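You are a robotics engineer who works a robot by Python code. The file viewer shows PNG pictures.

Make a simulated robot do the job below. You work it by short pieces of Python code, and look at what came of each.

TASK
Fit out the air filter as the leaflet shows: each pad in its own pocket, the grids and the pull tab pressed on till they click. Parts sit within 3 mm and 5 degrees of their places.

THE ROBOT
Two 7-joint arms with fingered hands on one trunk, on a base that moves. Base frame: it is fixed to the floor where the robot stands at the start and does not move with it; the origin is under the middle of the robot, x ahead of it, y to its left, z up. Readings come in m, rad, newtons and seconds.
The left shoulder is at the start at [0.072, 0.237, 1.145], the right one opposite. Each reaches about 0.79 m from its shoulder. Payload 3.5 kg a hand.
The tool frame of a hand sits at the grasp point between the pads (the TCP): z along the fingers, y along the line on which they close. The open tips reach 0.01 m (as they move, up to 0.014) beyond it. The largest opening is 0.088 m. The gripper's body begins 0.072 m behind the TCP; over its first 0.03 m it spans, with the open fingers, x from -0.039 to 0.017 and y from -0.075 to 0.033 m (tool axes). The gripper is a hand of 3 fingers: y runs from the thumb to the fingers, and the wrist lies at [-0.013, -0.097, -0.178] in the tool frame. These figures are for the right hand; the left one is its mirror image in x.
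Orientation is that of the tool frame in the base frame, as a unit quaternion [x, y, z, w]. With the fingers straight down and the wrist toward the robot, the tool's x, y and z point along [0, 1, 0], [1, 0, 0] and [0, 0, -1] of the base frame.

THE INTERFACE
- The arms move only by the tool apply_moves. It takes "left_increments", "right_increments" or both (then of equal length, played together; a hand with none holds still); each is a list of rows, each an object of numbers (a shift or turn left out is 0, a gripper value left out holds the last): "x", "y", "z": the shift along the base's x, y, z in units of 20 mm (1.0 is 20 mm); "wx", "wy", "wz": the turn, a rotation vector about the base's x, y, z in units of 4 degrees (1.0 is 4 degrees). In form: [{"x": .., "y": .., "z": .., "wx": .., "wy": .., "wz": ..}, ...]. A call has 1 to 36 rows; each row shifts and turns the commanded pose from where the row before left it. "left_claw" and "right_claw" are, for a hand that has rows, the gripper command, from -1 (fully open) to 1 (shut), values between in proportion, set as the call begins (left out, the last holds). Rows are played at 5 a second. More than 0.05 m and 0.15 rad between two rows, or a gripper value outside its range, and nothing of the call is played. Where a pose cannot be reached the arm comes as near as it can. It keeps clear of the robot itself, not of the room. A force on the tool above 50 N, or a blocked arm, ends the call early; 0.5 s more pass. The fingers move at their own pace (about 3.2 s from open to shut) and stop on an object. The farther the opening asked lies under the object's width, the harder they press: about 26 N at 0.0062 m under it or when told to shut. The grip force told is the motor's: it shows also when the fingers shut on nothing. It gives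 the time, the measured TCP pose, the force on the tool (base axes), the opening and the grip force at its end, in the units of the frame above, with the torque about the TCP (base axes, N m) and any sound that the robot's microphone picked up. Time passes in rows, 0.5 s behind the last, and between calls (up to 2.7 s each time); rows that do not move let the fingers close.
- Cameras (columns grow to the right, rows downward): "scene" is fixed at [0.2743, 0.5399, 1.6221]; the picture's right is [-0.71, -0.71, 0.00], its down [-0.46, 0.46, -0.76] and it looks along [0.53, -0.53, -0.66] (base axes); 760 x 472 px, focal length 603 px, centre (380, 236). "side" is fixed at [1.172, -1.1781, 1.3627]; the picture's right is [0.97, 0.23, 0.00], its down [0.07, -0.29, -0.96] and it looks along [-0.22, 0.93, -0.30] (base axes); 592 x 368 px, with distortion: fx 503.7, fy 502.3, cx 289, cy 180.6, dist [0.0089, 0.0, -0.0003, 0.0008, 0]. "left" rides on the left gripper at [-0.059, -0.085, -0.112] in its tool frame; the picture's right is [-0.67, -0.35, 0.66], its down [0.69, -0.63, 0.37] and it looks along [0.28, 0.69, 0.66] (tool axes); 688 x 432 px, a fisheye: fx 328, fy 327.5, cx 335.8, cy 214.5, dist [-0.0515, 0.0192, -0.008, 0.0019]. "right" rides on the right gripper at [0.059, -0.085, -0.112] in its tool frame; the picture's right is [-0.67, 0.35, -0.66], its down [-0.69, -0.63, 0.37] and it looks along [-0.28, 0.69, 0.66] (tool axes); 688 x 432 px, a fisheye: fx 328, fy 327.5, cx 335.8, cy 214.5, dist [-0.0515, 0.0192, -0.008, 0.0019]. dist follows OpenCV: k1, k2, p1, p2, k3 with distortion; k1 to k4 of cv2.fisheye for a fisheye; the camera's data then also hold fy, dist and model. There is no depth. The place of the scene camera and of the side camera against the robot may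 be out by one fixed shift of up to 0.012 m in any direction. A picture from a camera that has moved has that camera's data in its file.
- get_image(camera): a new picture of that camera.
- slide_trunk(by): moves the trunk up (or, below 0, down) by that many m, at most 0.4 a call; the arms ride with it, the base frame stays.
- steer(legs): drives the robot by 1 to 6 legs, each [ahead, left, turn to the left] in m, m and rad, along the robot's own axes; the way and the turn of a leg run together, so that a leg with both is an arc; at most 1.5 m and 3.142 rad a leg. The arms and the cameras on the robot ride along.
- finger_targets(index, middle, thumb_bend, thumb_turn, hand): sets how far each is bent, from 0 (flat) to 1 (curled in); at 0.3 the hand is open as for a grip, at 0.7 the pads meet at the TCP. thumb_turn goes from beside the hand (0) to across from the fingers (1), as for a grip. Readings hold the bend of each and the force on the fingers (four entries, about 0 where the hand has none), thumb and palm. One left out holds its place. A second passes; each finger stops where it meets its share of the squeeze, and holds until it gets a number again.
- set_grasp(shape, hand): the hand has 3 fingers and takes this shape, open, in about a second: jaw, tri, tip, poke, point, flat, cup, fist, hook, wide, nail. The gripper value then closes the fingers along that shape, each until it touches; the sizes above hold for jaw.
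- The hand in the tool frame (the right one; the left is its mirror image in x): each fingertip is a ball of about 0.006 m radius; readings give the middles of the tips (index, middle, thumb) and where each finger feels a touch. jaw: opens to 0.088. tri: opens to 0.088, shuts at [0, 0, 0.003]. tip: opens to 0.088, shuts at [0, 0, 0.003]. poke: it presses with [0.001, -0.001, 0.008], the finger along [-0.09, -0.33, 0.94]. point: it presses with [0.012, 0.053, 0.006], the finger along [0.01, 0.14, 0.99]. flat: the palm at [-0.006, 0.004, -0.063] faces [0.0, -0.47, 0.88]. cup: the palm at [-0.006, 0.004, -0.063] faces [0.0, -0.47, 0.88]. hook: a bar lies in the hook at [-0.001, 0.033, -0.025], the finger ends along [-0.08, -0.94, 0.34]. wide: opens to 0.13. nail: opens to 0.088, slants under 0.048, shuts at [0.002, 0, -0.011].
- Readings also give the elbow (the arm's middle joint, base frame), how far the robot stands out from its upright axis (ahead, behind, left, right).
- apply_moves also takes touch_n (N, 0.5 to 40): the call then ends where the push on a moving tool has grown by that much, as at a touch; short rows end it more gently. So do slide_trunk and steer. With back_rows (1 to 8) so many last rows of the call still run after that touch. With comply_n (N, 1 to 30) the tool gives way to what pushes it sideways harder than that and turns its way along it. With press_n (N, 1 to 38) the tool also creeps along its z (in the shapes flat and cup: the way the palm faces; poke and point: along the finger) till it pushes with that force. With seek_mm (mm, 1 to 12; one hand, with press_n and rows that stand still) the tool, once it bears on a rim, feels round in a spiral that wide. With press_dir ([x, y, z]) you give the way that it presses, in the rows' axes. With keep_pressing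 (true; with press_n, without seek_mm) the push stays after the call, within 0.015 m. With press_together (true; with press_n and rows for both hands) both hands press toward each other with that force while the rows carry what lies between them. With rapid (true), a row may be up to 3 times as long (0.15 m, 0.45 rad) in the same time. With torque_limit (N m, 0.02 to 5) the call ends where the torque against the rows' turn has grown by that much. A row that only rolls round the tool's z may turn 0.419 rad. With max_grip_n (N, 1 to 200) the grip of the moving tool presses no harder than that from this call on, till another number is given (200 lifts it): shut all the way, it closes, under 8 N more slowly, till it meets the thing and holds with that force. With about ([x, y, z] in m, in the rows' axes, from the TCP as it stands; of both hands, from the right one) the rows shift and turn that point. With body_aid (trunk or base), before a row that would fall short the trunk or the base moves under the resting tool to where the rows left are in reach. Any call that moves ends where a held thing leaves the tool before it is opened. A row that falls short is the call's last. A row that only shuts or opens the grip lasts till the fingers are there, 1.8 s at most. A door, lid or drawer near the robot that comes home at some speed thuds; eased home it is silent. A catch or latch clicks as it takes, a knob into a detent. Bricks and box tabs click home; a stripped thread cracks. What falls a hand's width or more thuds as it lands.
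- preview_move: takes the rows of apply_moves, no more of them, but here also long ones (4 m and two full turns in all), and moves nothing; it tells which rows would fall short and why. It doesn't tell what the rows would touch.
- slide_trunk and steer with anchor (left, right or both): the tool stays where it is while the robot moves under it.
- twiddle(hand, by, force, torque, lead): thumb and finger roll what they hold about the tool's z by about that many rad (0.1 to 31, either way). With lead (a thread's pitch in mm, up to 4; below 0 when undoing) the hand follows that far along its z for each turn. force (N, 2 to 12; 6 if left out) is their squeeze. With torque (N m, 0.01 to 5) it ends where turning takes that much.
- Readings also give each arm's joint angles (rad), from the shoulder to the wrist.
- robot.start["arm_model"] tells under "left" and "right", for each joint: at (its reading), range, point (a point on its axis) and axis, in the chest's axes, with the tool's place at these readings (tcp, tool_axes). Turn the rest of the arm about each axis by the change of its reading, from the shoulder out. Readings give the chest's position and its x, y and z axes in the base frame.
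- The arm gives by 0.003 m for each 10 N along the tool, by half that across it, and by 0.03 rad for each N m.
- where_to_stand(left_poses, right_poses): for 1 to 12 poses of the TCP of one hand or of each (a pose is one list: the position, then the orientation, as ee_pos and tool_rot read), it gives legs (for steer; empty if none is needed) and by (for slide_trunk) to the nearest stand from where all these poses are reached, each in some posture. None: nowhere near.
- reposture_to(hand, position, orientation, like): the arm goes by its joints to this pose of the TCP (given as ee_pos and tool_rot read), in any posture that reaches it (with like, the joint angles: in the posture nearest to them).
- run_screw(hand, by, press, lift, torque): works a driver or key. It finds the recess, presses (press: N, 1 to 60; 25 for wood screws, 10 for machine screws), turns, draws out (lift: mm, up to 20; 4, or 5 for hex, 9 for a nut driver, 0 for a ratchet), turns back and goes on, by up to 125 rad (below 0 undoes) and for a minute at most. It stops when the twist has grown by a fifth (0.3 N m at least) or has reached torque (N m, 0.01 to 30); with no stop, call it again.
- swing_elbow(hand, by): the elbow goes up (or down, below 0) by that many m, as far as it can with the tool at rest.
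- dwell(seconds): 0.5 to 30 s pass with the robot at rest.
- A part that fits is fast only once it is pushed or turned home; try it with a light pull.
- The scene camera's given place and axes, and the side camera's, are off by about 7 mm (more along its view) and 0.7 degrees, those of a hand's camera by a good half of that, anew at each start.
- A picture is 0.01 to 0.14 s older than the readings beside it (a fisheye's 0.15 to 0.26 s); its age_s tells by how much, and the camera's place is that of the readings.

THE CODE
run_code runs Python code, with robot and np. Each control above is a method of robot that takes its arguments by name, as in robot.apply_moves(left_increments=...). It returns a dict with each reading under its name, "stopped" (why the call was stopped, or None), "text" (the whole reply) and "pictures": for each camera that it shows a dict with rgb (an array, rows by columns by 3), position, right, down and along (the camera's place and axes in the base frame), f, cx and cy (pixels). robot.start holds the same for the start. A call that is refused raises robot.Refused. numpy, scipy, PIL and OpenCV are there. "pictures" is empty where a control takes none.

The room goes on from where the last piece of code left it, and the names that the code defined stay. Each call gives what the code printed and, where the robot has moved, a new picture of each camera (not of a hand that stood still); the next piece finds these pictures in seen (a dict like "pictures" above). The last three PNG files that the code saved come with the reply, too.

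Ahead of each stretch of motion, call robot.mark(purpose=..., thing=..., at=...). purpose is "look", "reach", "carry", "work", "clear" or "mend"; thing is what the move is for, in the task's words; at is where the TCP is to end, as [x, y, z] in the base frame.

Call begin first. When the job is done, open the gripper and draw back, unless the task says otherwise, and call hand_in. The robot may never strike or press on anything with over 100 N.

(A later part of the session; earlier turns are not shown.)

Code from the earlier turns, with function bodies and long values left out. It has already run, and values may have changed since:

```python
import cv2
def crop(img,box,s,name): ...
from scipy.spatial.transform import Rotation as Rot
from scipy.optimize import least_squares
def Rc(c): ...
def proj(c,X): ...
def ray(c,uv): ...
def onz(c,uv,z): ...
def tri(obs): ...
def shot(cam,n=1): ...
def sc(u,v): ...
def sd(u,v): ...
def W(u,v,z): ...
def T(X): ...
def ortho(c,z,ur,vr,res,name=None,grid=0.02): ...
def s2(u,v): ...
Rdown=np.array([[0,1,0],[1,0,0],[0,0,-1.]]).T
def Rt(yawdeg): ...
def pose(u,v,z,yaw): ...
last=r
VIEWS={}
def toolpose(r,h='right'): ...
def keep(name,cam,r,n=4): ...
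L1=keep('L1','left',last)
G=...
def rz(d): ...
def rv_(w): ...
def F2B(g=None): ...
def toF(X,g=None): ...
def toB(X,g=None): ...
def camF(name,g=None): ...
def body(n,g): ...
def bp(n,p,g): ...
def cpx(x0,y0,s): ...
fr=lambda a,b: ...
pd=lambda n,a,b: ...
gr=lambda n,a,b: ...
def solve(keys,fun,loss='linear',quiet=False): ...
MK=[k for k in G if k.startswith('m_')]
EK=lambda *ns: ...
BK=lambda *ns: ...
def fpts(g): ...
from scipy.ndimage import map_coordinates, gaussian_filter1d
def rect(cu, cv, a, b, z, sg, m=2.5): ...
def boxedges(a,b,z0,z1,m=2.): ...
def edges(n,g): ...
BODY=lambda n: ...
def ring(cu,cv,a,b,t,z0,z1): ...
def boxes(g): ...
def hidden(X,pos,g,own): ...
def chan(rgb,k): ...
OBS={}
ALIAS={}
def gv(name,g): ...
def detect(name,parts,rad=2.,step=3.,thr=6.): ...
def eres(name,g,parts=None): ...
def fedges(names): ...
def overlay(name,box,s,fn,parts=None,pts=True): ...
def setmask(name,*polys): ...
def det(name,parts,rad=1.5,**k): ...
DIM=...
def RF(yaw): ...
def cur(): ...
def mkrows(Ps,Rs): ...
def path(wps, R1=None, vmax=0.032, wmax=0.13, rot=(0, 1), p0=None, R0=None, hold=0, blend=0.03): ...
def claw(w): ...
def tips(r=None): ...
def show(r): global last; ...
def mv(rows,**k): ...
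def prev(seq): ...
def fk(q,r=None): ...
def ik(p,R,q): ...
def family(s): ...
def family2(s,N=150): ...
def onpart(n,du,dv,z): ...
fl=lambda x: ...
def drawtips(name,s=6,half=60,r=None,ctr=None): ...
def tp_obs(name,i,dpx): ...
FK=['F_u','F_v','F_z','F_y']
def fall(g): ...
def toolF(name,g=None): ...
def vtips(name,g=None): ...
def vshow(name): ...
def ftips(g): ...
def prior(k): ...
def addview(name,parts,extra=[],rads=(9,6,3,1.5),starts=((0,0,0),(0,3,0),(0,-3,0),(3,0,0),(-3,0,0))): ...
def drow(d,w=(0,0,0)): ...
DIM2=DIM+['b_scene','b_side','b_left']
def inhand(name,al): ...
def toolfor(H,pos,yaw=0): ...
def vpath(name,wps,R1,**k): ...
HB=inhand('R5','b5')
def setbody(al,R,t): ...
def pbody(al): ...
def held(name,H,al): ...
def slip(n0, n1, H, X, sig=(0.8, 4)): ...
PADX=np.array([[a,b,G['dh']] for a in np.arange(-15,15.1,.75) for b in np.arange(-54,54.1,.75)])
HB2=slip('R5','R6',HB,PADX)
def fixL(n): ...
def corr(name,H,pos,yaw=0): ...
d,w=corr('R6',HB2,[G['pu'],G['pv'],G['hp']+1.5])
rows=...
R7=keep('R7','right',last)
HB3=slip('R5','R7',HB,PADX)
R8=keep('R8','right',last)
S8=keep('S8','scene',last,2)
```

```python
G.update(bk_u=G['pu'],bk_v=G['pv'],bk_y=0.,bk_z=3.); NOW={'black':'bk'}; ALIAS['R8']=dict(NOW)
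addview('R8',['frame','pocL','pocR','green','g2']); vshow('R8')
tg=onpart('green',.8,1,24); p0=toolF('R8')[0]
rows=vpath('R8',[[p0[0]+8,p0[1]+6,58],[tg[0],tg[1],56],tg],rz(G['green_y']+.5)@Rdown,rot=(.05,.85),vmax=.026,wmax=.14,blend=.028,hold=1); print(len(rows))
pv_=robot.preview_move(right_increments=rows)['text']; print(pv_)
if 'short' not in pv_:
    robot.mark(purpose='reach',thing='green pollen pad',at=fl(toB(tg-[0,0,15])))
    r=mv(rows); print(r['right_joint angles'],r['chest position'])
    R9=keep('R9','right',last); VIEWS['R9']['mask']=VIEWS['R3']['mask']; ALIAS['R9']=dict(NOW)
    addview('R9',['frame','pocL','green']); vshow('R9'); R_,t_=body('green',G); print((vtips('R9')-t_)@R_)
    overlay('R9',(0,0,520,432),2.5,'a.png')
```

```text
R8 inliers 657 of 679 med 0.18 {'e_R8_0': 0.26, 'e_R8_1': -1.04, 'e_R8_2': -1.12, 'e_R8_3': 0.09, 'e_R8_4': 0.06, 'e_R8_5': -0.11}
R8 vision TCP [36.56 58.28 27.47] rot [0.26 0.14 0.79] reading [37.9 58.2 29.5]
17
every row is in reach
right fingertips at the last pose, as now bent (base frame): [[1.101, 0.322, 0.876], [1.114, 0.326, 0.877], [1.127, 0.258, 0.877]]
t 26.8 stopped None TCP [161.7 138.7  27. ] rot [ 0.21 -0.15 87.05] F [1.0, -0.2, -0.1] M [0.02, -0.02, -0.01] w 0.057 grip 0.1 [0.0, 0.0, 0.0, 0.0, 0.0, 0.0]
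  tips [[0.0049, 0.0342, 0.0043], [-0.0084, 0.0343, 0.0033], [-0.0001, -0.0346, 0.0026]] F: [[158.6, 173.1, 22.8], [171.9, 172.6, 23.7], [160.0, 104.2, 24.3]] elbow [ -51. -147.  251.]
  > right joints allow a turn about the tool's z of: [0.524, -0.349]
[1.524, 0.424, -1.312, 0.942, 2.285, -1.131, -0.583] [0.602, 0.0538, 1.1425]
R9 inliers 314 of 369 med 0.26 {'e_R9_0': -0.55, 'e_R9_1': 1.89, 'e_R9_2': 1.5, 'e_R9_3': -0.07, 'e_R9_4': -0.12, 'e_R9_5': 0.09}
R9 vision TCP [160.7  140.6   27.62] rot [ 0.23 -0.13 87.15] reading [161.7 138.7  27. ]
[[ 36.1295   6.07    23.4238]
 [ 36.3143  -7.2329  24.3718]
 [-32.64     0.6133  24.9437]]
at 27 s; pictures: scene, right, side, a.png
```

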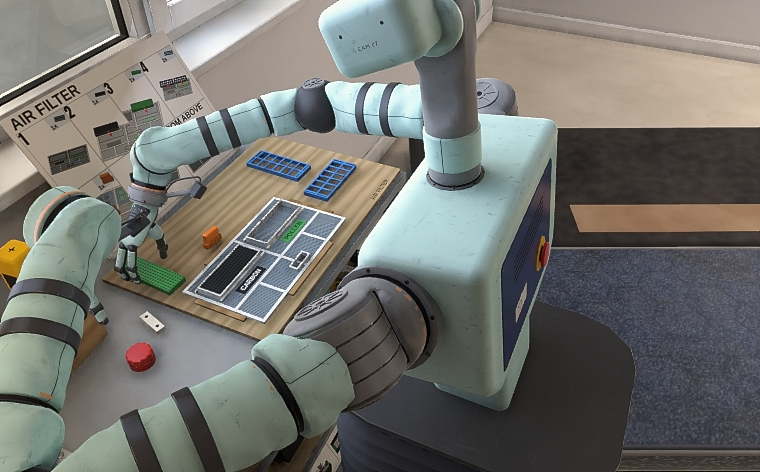

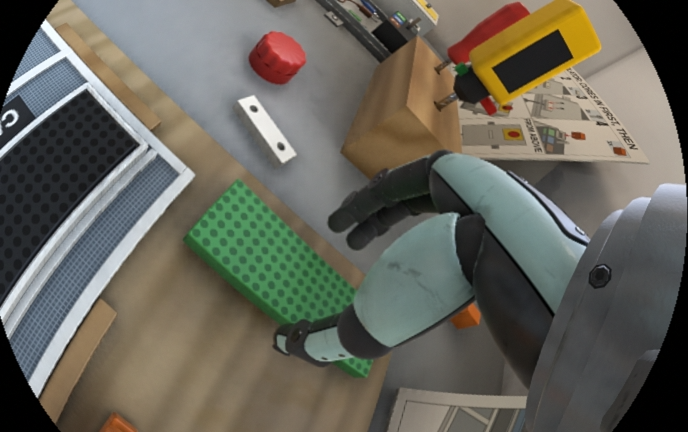

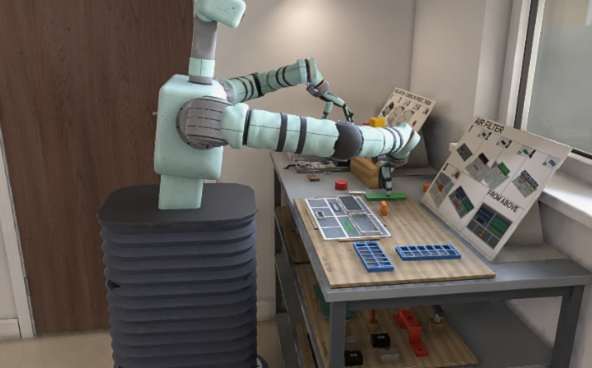

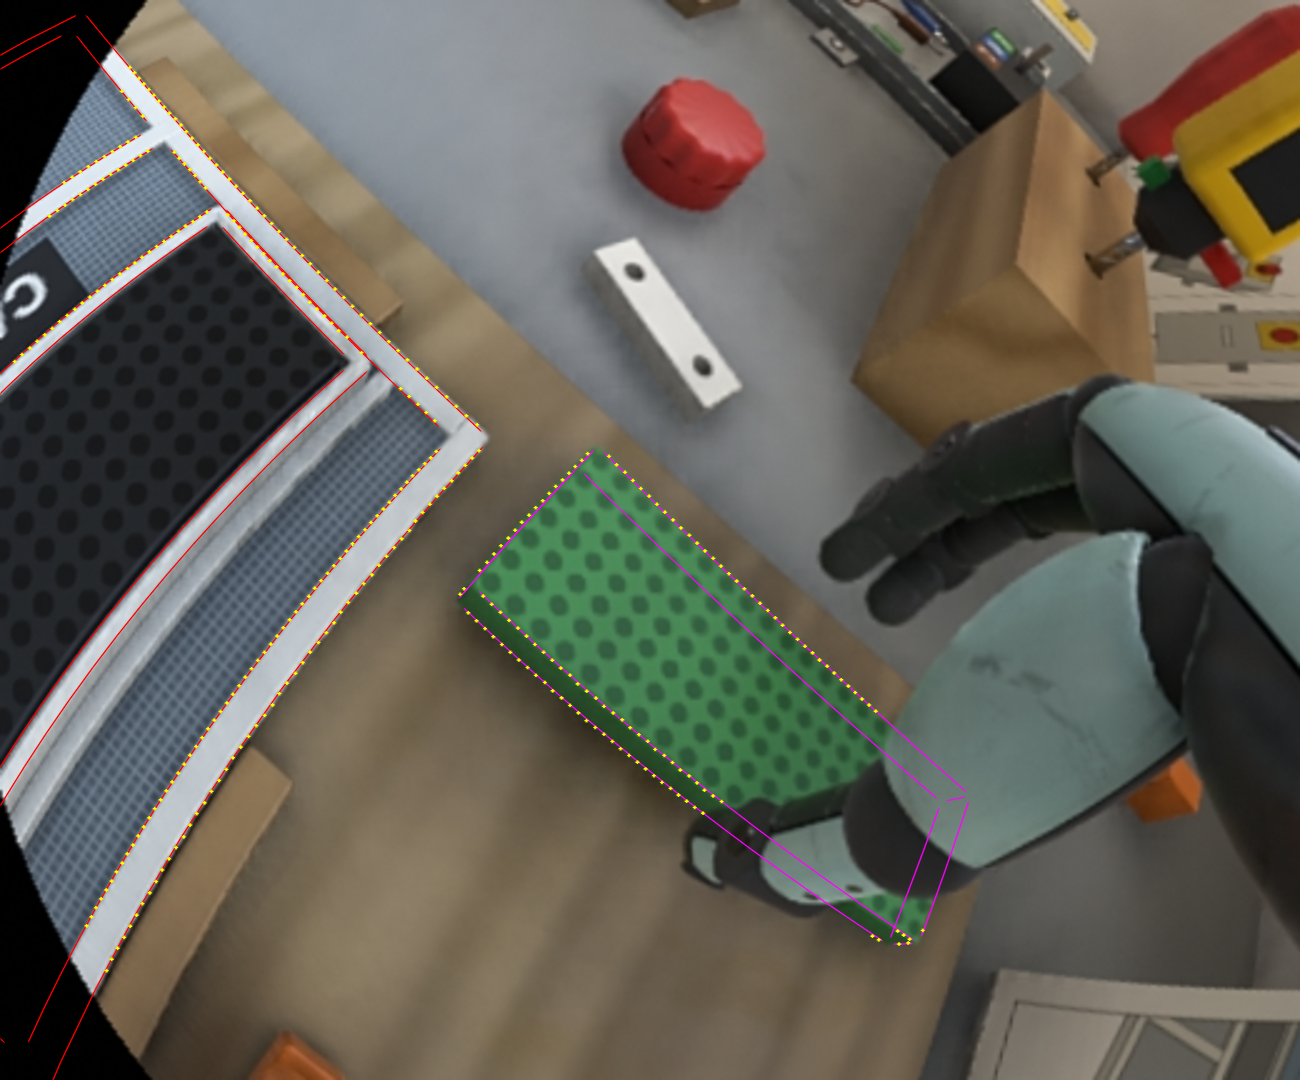

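```python
def eres(name,g,parts=None):
    c=camF(name,g); g=gv(name,g); out=[]
    for n,o in OBS[name].items():
        if (parts and n not in parts) or len(o)==0: continue
        E=np.array([[e[0],e[1]] for e in edges(n,g)])[o[:,0].astype(int)]
        X=bp(BODY(n),E[:,0]+o[:,1:2]*(E[:,1]-E[:,0]),g)
        b=g.get('b_'+VIEWS[name]['cam'],0.) if n=='frame' else g.get('w_'+name,0.) if BODY(n)=='frame' else 0
        out.append(((proj(c,X)-o[:,2:4])*o[:,4:6]).sum(1)-b)
    return np.concatenate(out)
G.update(pt=2.1,pa=24.65,pb=63.6,st=2.2,sa=9.1,sb=23.,w_S0=.4,w_D0=.7,w_R1=.5,w_L1=.5,bk_z=0.)
VS=['S0','D0','R1','L1','R2','R3','R4','R6','R8','R9']; HV=[n for n in VS if n[0] in 'RL']
for it in range(2):
    for n in('R2','R3','R4','R6','R8','R9'): det(n,list(OBS[n]),2.,step=4.)
    s=solve(DIM2+['w_S0','w_D0','w_R1','w_L1']+BK('black','green','g1','g2','tab')+FK+MK+EK(*HV),fall,quiet=True)
print({k:round(G[k],2) for k in DIM+FK+MK[:6]+BK('green','g1','g2','tab')},[round(float(np.median(np.abs(eres(n,G)))),2) for n in VS])
vshow('R4'); vshow('R9'); ZG=toolF('R4')[0][2]+.6
d=onpart('green',1.,1,ZG)-toolF('R9')[0]; print(d)
rows=[drow([d[0]*.6,d[1]*.6,d[2]*.18]),drow([d[0]*.4,d[1]*.4,d[2]*.25])]+[drow([0,0,d[2]*f]) for f in(.23,.16,.09,.05,.04)]+[{'x':0.}]
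r=mv(rows,touch_n=3)
R10=keep('R10','right',last); VIEWS['R10']['mask']=VIEWS['R3']['mask']; ALIAS['R10']=dict(NOW)
addview('R10',['frame','pocL','green']); vshow('R10'); R_,t_=body('green',G); print((vtips('R10')-t_)@R_)
```

```text
{'hf': 5.03, 'Lu': 85.1, 'bw': 5.96, 'ru': -25.09, 'rw': 6.0, 'rv': 75.0, 'pu': 34.99, 'pv': 74.02, 'pa': 25.12, 'pb': 64.11, 'pt': 3.22, 'hp': 14.38, 'su': -66.25, 'sa': 9.7, 'sb': 23.59, 'st': 3.47, 'hs': 11.59, 'da': 20.75, 'db': 59.79, 'dh': 9.99, 'ga': 28.79, 'gb': 68.04, 'gh': 9.09, 'ta': 5.17, 'tb': 16.67, 'th': 30.74, 'fa': 6.09, 'fb': 19.84, 'F_u': 3.16, 'F_v': 2.47, 'F_z': 853.02, 'F_y': 0.21, 'm_right0': 1.09, 'm_right1': -1.78, 'm_right2': 1.93, 'm_right3': 0.79, 'm_right4': 0.4, 'm_right5': -0.17, 'green_u': 161.05, 'green_v': 138.44, 'green_y': 86.63, 'g1_u': 5.3, 'g1_v': -253.99, 'g1_y': -0.53, 'g2_u': 136.8, 'g2_v': -253.18, 'g2_y': 87.57, 'tab_u': 117.88, 'tab_v': 18.13, 'tab_y': -7.2} [0.09, 0.16, 0.1, 0.13, 0.08, 0.08, 0.08, 0.12, 0.11, 0.13]
R4 vision TCP [163.56 -10.34   9.46] rot [-0.03  0.06  5.77] reading [164.1 -10.   10.2]
R9 vision TCP [159.84 139.43  28.3 ] rot [ 0.3  -0.15 87.19] reading [160.1 139.2  27.8]
[  0.2664   0.0607 -18.2452]
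t 28.6 stopped None TCP [159.  140.2   8.4] rot [ 0.21 -0.15 87.13] F [0.4, -0.6, -0.3] M [0.0, -0.03, 0.0] w 0.057 grip 0.0 [0.1, 0.0, 0.0, 0.0, 0.0, 0.1]
  tips [[0.0049, 0.0342, 0.0043], [-0.0084, 0.0343, 0.0033], [-0.0001, -0.0346, 0.0026]] F: [[155.8, 174.6, 4.2], [169.1, 174.1, 5.1], [157.4, 105.7, 5.7]] elbow [ -49. -139.  239.]
  > right joints allow a turn about the tool's z of: [0.524, -0.349]
R10 inliers 420 of 449 med 0.11 {'e_R10_0': -0.0, 'e_R10_1': 1.21, 'e_R10_2': 0.51, 'e_R10_3': -0.04, 'e_R10_4': -0.08, 'e_R10_5': 0.02}
R10 vision TCP [159.92 140.57   9.78] rot [ 0.29 -0.06 87.2 ] reading [159.  140.2   8.4]
[[ 36.2138   6.5121   5.5389]
 [ 36.444   -6.7911   6.4725]
 [-32.5351   0.8257   7.1444]]
at 29 s; pictures: scene, right, side
```

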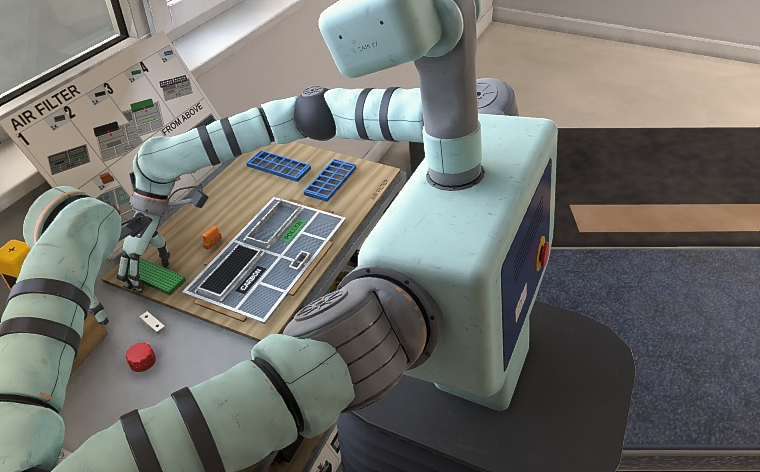

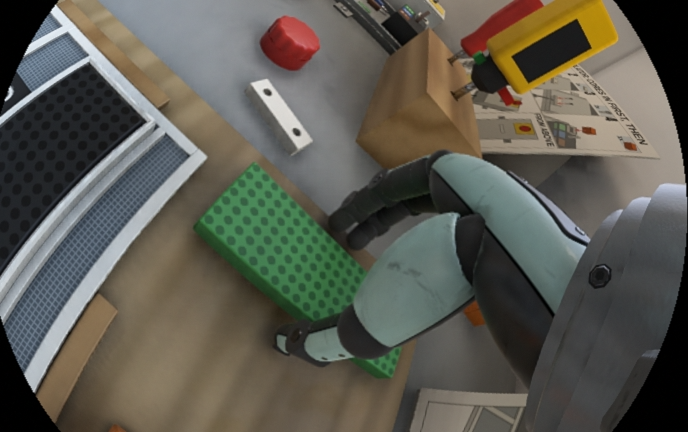

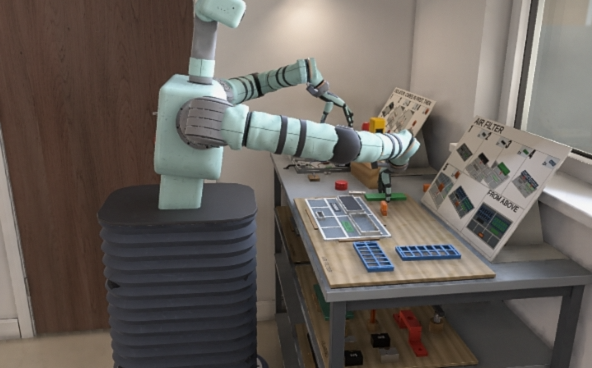

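```python
r=mv([drow([0,-.6,.8])]+[{'x':0.}]*4,right_claw=1.,max_grip_n=9)
R11=keep('R11','right',last); VIEWS['R11']['mask']=VIEWS['R5']['mask']
for a in 'uvy': G['n11_'+a]=G['green_'+a]
ALIAS['R11']=dict(NOW,green='n11'); addview('R11',['frame','pocL','green'],BK('n11')); vshow('R11')
HG=inhand('R11','n11'); print(HG)
p1,Rg=toolfor(HG,[G['pu'],-G['pv'],G['hp']+5]); p0=toolF('R11')[0]; print(p1)
rows=vpath('R11',[[p0[0],p0[1],68],[p1[0],p1[1],60],p1],Rg,rot=(.12,.88),vmax=.028,wmax=.135,blend=.024,hold=2); print(len(rows))
pv_=robot.preview_move(right_increments=rows)['text']; print(pv_)
if 'short' not in pv_ and .033<last['right_grip_width']<.04 and last['right_finger forces'][4]>6:
    robot.mark(purpose='carry',thing='green pollen pad to the POLLEN pocket',at=fl(toB(p1-[0,0,5])))
    r=mv(rows)
    R12=keep('R12','right',last); VIEWS['R12']['mask']=VIEWS['R5']['mask']; ALIAS['R12']=dict(NOW,green='n12'); held('R12',HG,'n12')
    addview('R12',['frame','pocL','sock','tab','g1','g2']); vshow('R12'); HG2=slip('R11','R12',HG,PADX); held('R12',HG2,'n12'); pbody('n12')
    overlay('R12',(0,30,540,432),2.5,'a.png',['frame','pocL','pocR','sock','green','tab','g1','g2'])
```

```text
t 30.1 stopped None TCP [161.5 139.4   9.6] rot [ 0.21 -0.15 87.13] F [-0.2, 0.2, -0.8] M [-0.02, 0.0, 0.0] w 0.0369 grip 9.5 [3.8, 2.5, 0.0, 0.0, 6.3, 0.0]
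  tips [[0.005, 0.0241, 0.0041], [-0.0092, 0.0233, 0.0033], [-0.0001, -0.0274, 0.0025]] F: [[157.7, 163.7, 5.6], [171.8, 162.2, 6.3], [160.2, 112.0, 7.0]] elbow [ -51. -143.  244.]
  > left_mean force: [-0.02, -0.06, -0.2]
  > right_mean force: [-0.12, 0.18, -0.17]
  > right_touch: [[0.0051, 0.0195, 0.0043], [-0.0089, 0.0198, 0.0033], [-0.0002, -0.0222, 0.0025]]
  > right joints allow a turn about the tool's z of: [0.524, -0.349]
R11 inliers 427 of 439 med 0.11 {'e_R11_0': 0.99, 'e_R11_1': 0.82, 'e_R11_2': -0.09, 'e_R11_3': 0.0, 'e_R11_4': 0.05, 'e_R11_5': -0.04, 'n11_u': 160.58, 'n11_v': 136.85, 'n11_y': 86.96}
R11 vision TCP [160.4  140.04  10.57] rot [ 0.3   0.01 87.22] reading [161.5 139.4   9.6]
(array([[-0.0046,  1.    ,  0.0052],
       [ 1.    ,  0.0046, -0.0001],
       [-0.0001,  0.0052, -1.    ]]), array([-0.3889, -3.1793, 10.5724]))
[ 38.1724 -73.6674  29.9577]
19
every row is in reach
right fingertips at the last pose, as now bent (base frame): [[1.099, 0.061, 0.878], [1.104, 0.048, 0.879], [1.053, 0.038, 0.88]]
t 34.7 stopped None TCP [ 37.8 -73.8  29.2] rot [ 0.    0.   -0.03] F [-0.8, 0.1, 0.4] M [0.01, -0.01, -0.03] w 0.0356 grip 9.3 [5.2, 3.7, 0.1, 0.1, 9.0, 0.1]
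  tips [[0.0053, 0.0235, 0.0033], [-0.0092, 0.0225, 0.0041], [-0.0002, -0.0265, 0.0032]] F: [[61.3, -68.5, 25.9], [60.3, -83.0, 25.1], [11.3, -73.9, 26.0]] elbow [-120. -330.  353.]
  > left_mean force: [0.18, -0.02, -0.3]
  > right_mean force: [-0.13, 0.11, -0.03]
  > right_touch: [[0.0044, 0.0183, 0.0029], [-0.0083, 0.0188, 0.004], [-0.0001, -0.0236, 0.0028]]
  > right joints allow a turn about the tool's z of: [0.698, -0.873]
R12 inliers 839 of 882 med 0.15 {'e_R12_0': 0.14, 'e_R12_1': -1.4, 'e_R12_2': 0.46, 'e_R12_3': 0.02, 'e_R12_4': -0.02, 'e_R12_5': -0.07}
R12 vision TCP [ 36.04 -74.65  30.02] rot [0.04 0.19 0.07] reading [ 37.8 -73.8  29.2]
slip [ 1.01 -0.01  0.29  0.83  0.14 -0.6 ] rms 0.18 3558
n12 {'u': 33.84, 'v': -75.05, 'z': 19.75, 'y': -0.8, 'rx': 0.57, 'ry': 0.32}
at 35 s; pictures: scene, right, side, a.png
```

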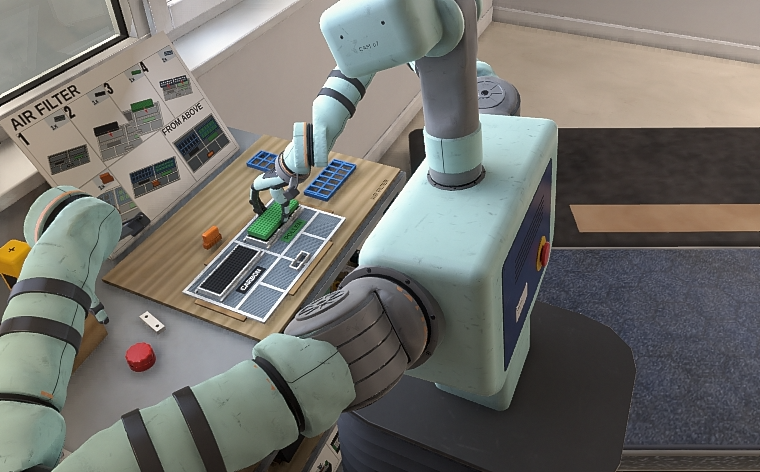

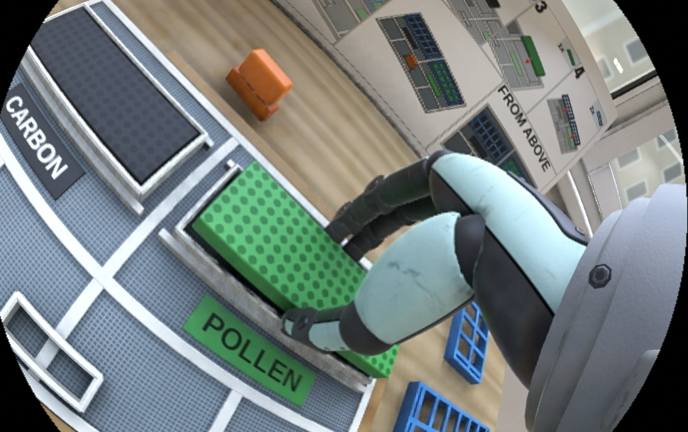

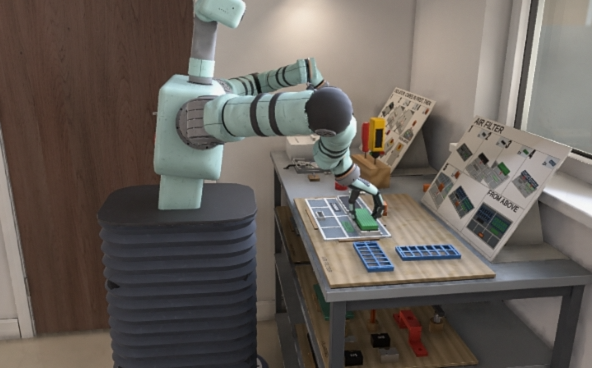

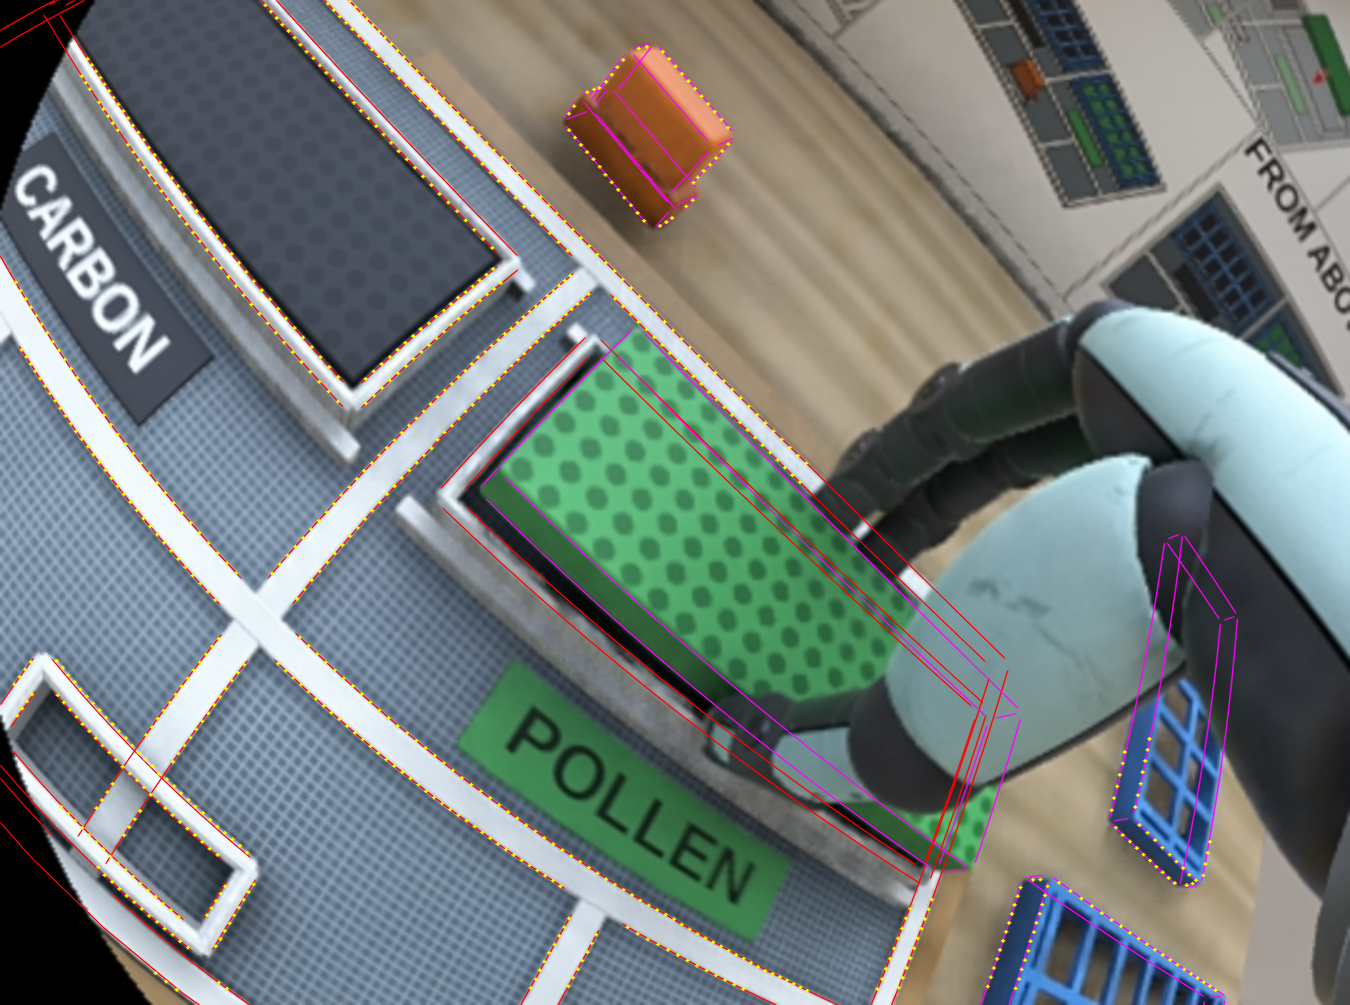

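```python
d,w=corr('R12',HG2,[G['pu'],-G['pv'],G['hp']+.7]); print(d,w); w[1]=0
rows=[drow([d[0]*.7,d[1]*.7,d[2]*.3],w*.7),drow([d[0]*.3,d[1]*.3,d[2]*.35],w*.3),drow([0,0,d[2]*.2]),drow([0,0,d[2]*.15]),{'x':0.}]
r=mv(rows,touch_n=2.5)
R13=keep('R13','right',last); VIEWS['R13']['mask']=VIEWS['R5']['mask']; ALIAS['R13']=dict(NOW,green='n13'); held('R13',HG2,'n13')
addview('R13',['frame','pocL','sock','tab','g1','g2']); vshow('R13'); HG3=slip('R11','R13',HG,PADX); held('R13',HG3,'n13'); pbody('n13')
crop(R13['rgb'],(130,120,430,420),4,'a.png')
```

```text
[ 1.0935  1.1703 -4.6563] [-0.575  -0.3136  0.7972]
t 35.9 stopped None TCP [ 40.3 -72.7  24.3] rot [-0.57  0.03  0.95] F [0.2, -1.1, 0.0] M [-0.01, 0.02, 0.01] w 0.0356 grip 8.9 [5.2, 3.5, 0.1, 0.0, 9.2, 0.0]
  tips [[0.0053, 0.0235, 0.0033], [-0.0092, 0.0225, 0.0041], [-0.0002, -0.0265, 0.0032]] F: [[63.7, -67.0, 20.9], [63.0, -81.6, 20.3], [13.8, -73.4, 21.1]] elbow [-118. -327.  346.]
  > right_touch: [[0.0053, 0.019, 0.0031], [-0.009, 0.019, 0.0044], [0.0, -0.0227, 0.0023]]
  > right joints allow a turn about the tool's z of: [0.698, -0.873]
R13 inliers 813 of 852 med 0.16 {'e_R13_0': 0.11, 'e_R13_1': 0.29, 'e_R13_2': 0.75, 'e_R13_3': -0.02, 'e_R13_4': 0.01, 'e_R13_5': 0.0}
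R13 vision TCP [ 38.03 -72.22  24.91] rot [-0.49  0.08  0.92] reading [ 40.3 -72.7  24.3]
slip [ 0.94 -0.08  0.31  0.77  0.14 -0.62] rms 0.17 3558
n13 {'u': 35.79, 'v': -72.82, 'z': 14.65, 'y': 0.04, 'rx': -0.02, 'ry': 0.21}
at 36 s; pictures: scene, right, side, a.png
```

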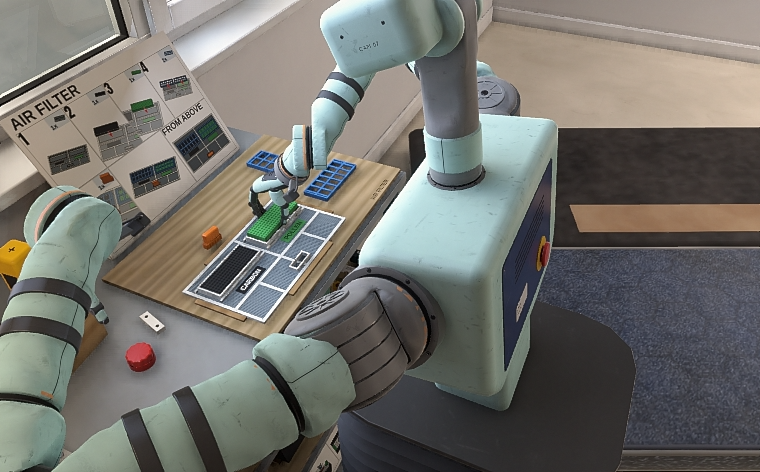

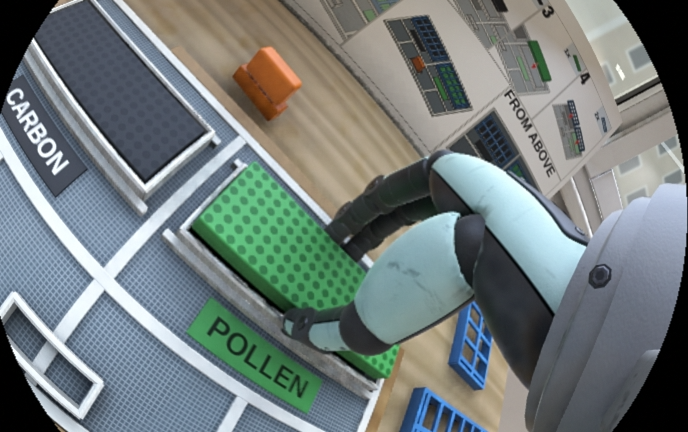

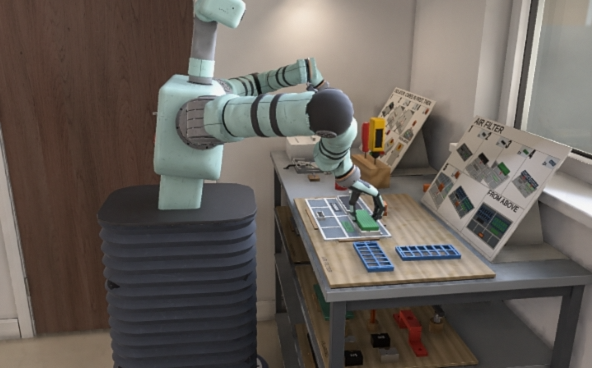

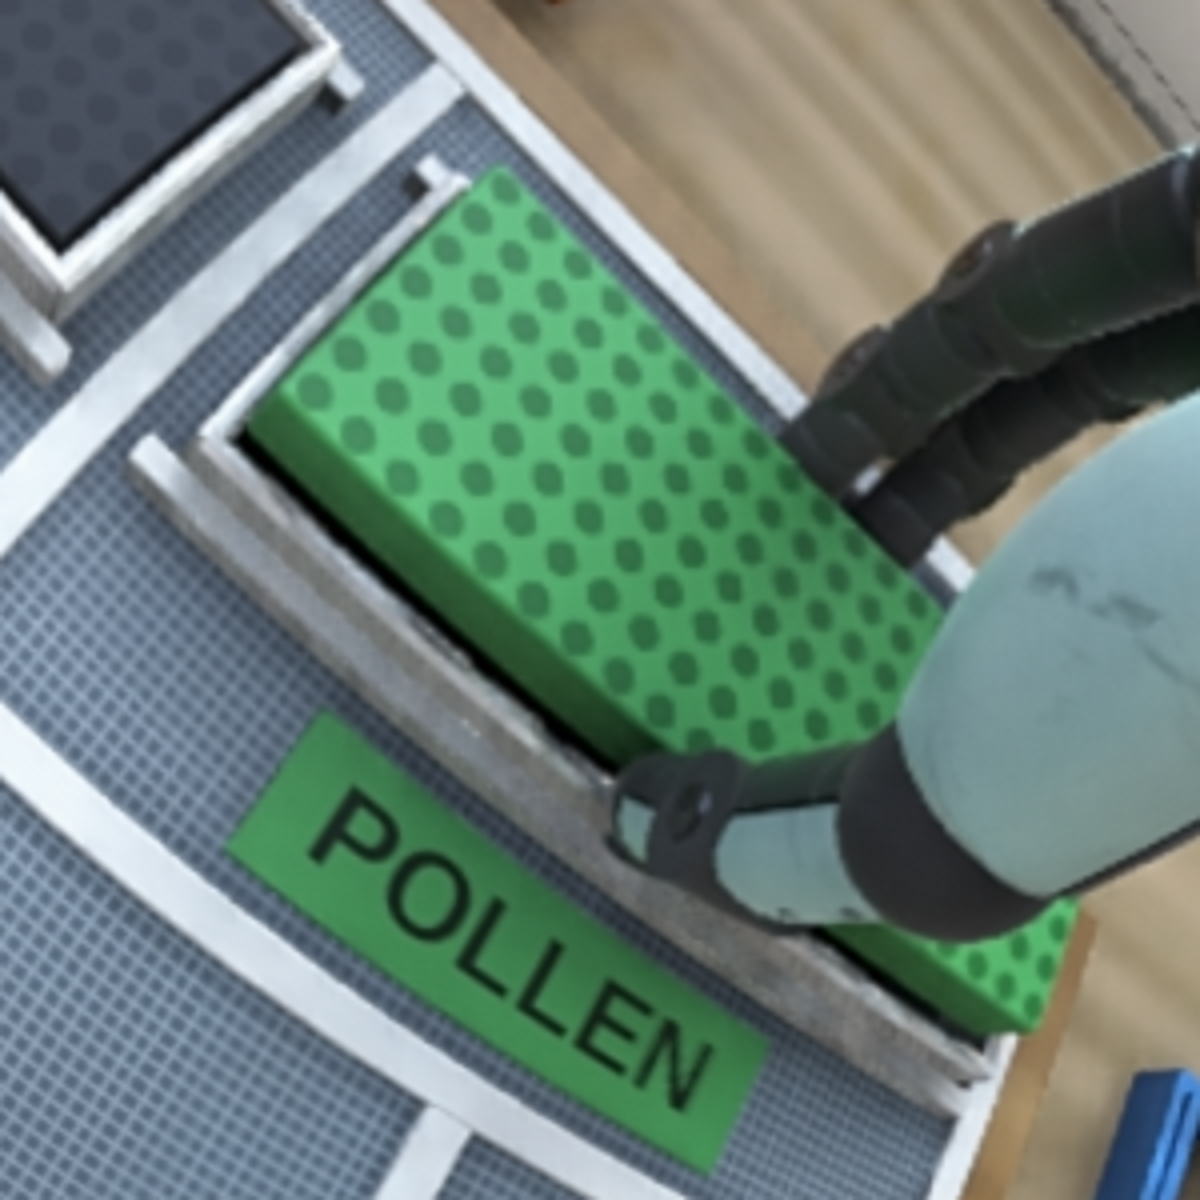

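```python
r=mv([drow([-.6,-1.0,0]),drow([0,0,-.4]),drow([0,0,-.4]),{'x':0.}],touch_n=2.5)
R14=keep('R14','right',last); VIEWS['R14']['mask']=VIEWS['R5']['mask']; ALIAS['R14']=dict(NOW,green='n14'); held('R14',HG3,'n14')
addview('R14',['frame','pocL','sock','tab','g1','g2']); vshow('R14'); HG3=slip('R11','R14',HG,PADX); held('R14',HG3,'n14'); pbody('n14')
```

```text
t 36.9 stopped None TCP [ 39.4 -73.1  24.3] rot [-0.57  0.03  0.95] F [0.8, -0.3, 0.6] M [-0.01, -0.01, 0.04] w 0.0356 grip 8.4 [5.4, 4.4, 0.1, 0.1, 8.8, 0.0]
  tips [[0.0053, 0.0235, 0.0033], [-0.0092, 0.0225, 0.0041], [-0.0002, -0.0265, 0.0032]] F: [[62.8, -67.4, 20.9], [62.1, -82.0, 20.3], [12.9, -73.8, 21.1]] elbow [-122. -329.  347.]
  > right_touch: [[0.0053, 0.0189, 0.0029], [-0.0087, 0.0199, 0.0054], [0.0001, -0.0228, 0.0027]]
  > right joints allow a turn about the tool's z of: [0.698, -0.873]
R14 inliers 805 of 848 med 0.15 {'e_R14_0': -0.61, 'e_R14_1': 1.2, 'e_R14_2': 0.91, 'e_R14_3': 0.04, 'e_R14_4': 0.04, 'e_R14_5': -0.05}
R14 vision TCP [ 37.8  -73.58  24.81] rot [-0.49  0.    0.92] reading [ 39.4 -73.1  24.3]
slip [ 1.03 -0.02  0.27  0.88  0.16 -0.49] rms 0.17 3558
n14 {'u': 35.66, 'v': -74.12, 'z': 14.51, 'y': 0.16, 'rx': 0.09, 'ry': 0.14}
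at 37 s; pictures: scene, side
```

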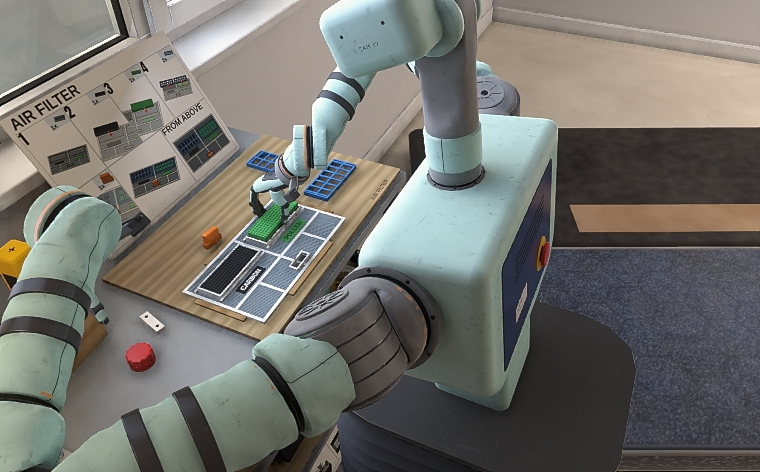

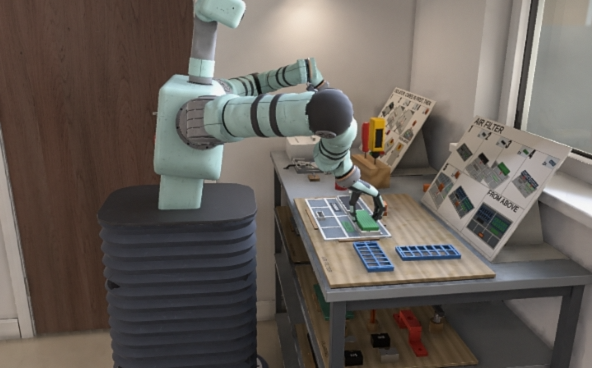

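```python
robot.mark(purpose='clear',thing='green pollen pad',at=fl(np.array(last['right_ee_pos'])+[0,0,.006]))
r=mv([drow([-.1,0,.6]),drow([0,0,.3]),drow([0,0,.6]),drow([0,0,2]),drow([0,0,3]),{'x':0.}],right_claw=claw(71))
R15=keep('R15','right',last); S15=keep('S15','scene',last,2)
crop(R15['rgb'],(130,120,430,420),4,'a.png'); crop(S15['rgb'],(180,185,330,315),8,'b.png')
```

```text
t 39.4 stopped None TCP [ 38.2 -74.6  30.7] rot [-0.57  0.03  0.95] F [0.1, 0.0, 0.4] M [0.0, 0.01, -0.02] w 0.0726 grip 0.2 [0.0, 0.1, 0.0, 0.0, 0.0, 0.1]
  tips [[0.005, 0.0411, 0.004], [-0.009, 0.0425, 0.0034], [-0.0001, -0.0428, 0.0028]] F: [[79.2, -68.9, 26.6], [80.9, -82.9, 27.3], [-4.6, -75.4, 27.9]] elbow [-123. -329.  353.]
  > right joints allow a turn about the tool's z of: [0.698, -0.873]
at 39 s; pictures: scene, right, side, a.png, b.png
```

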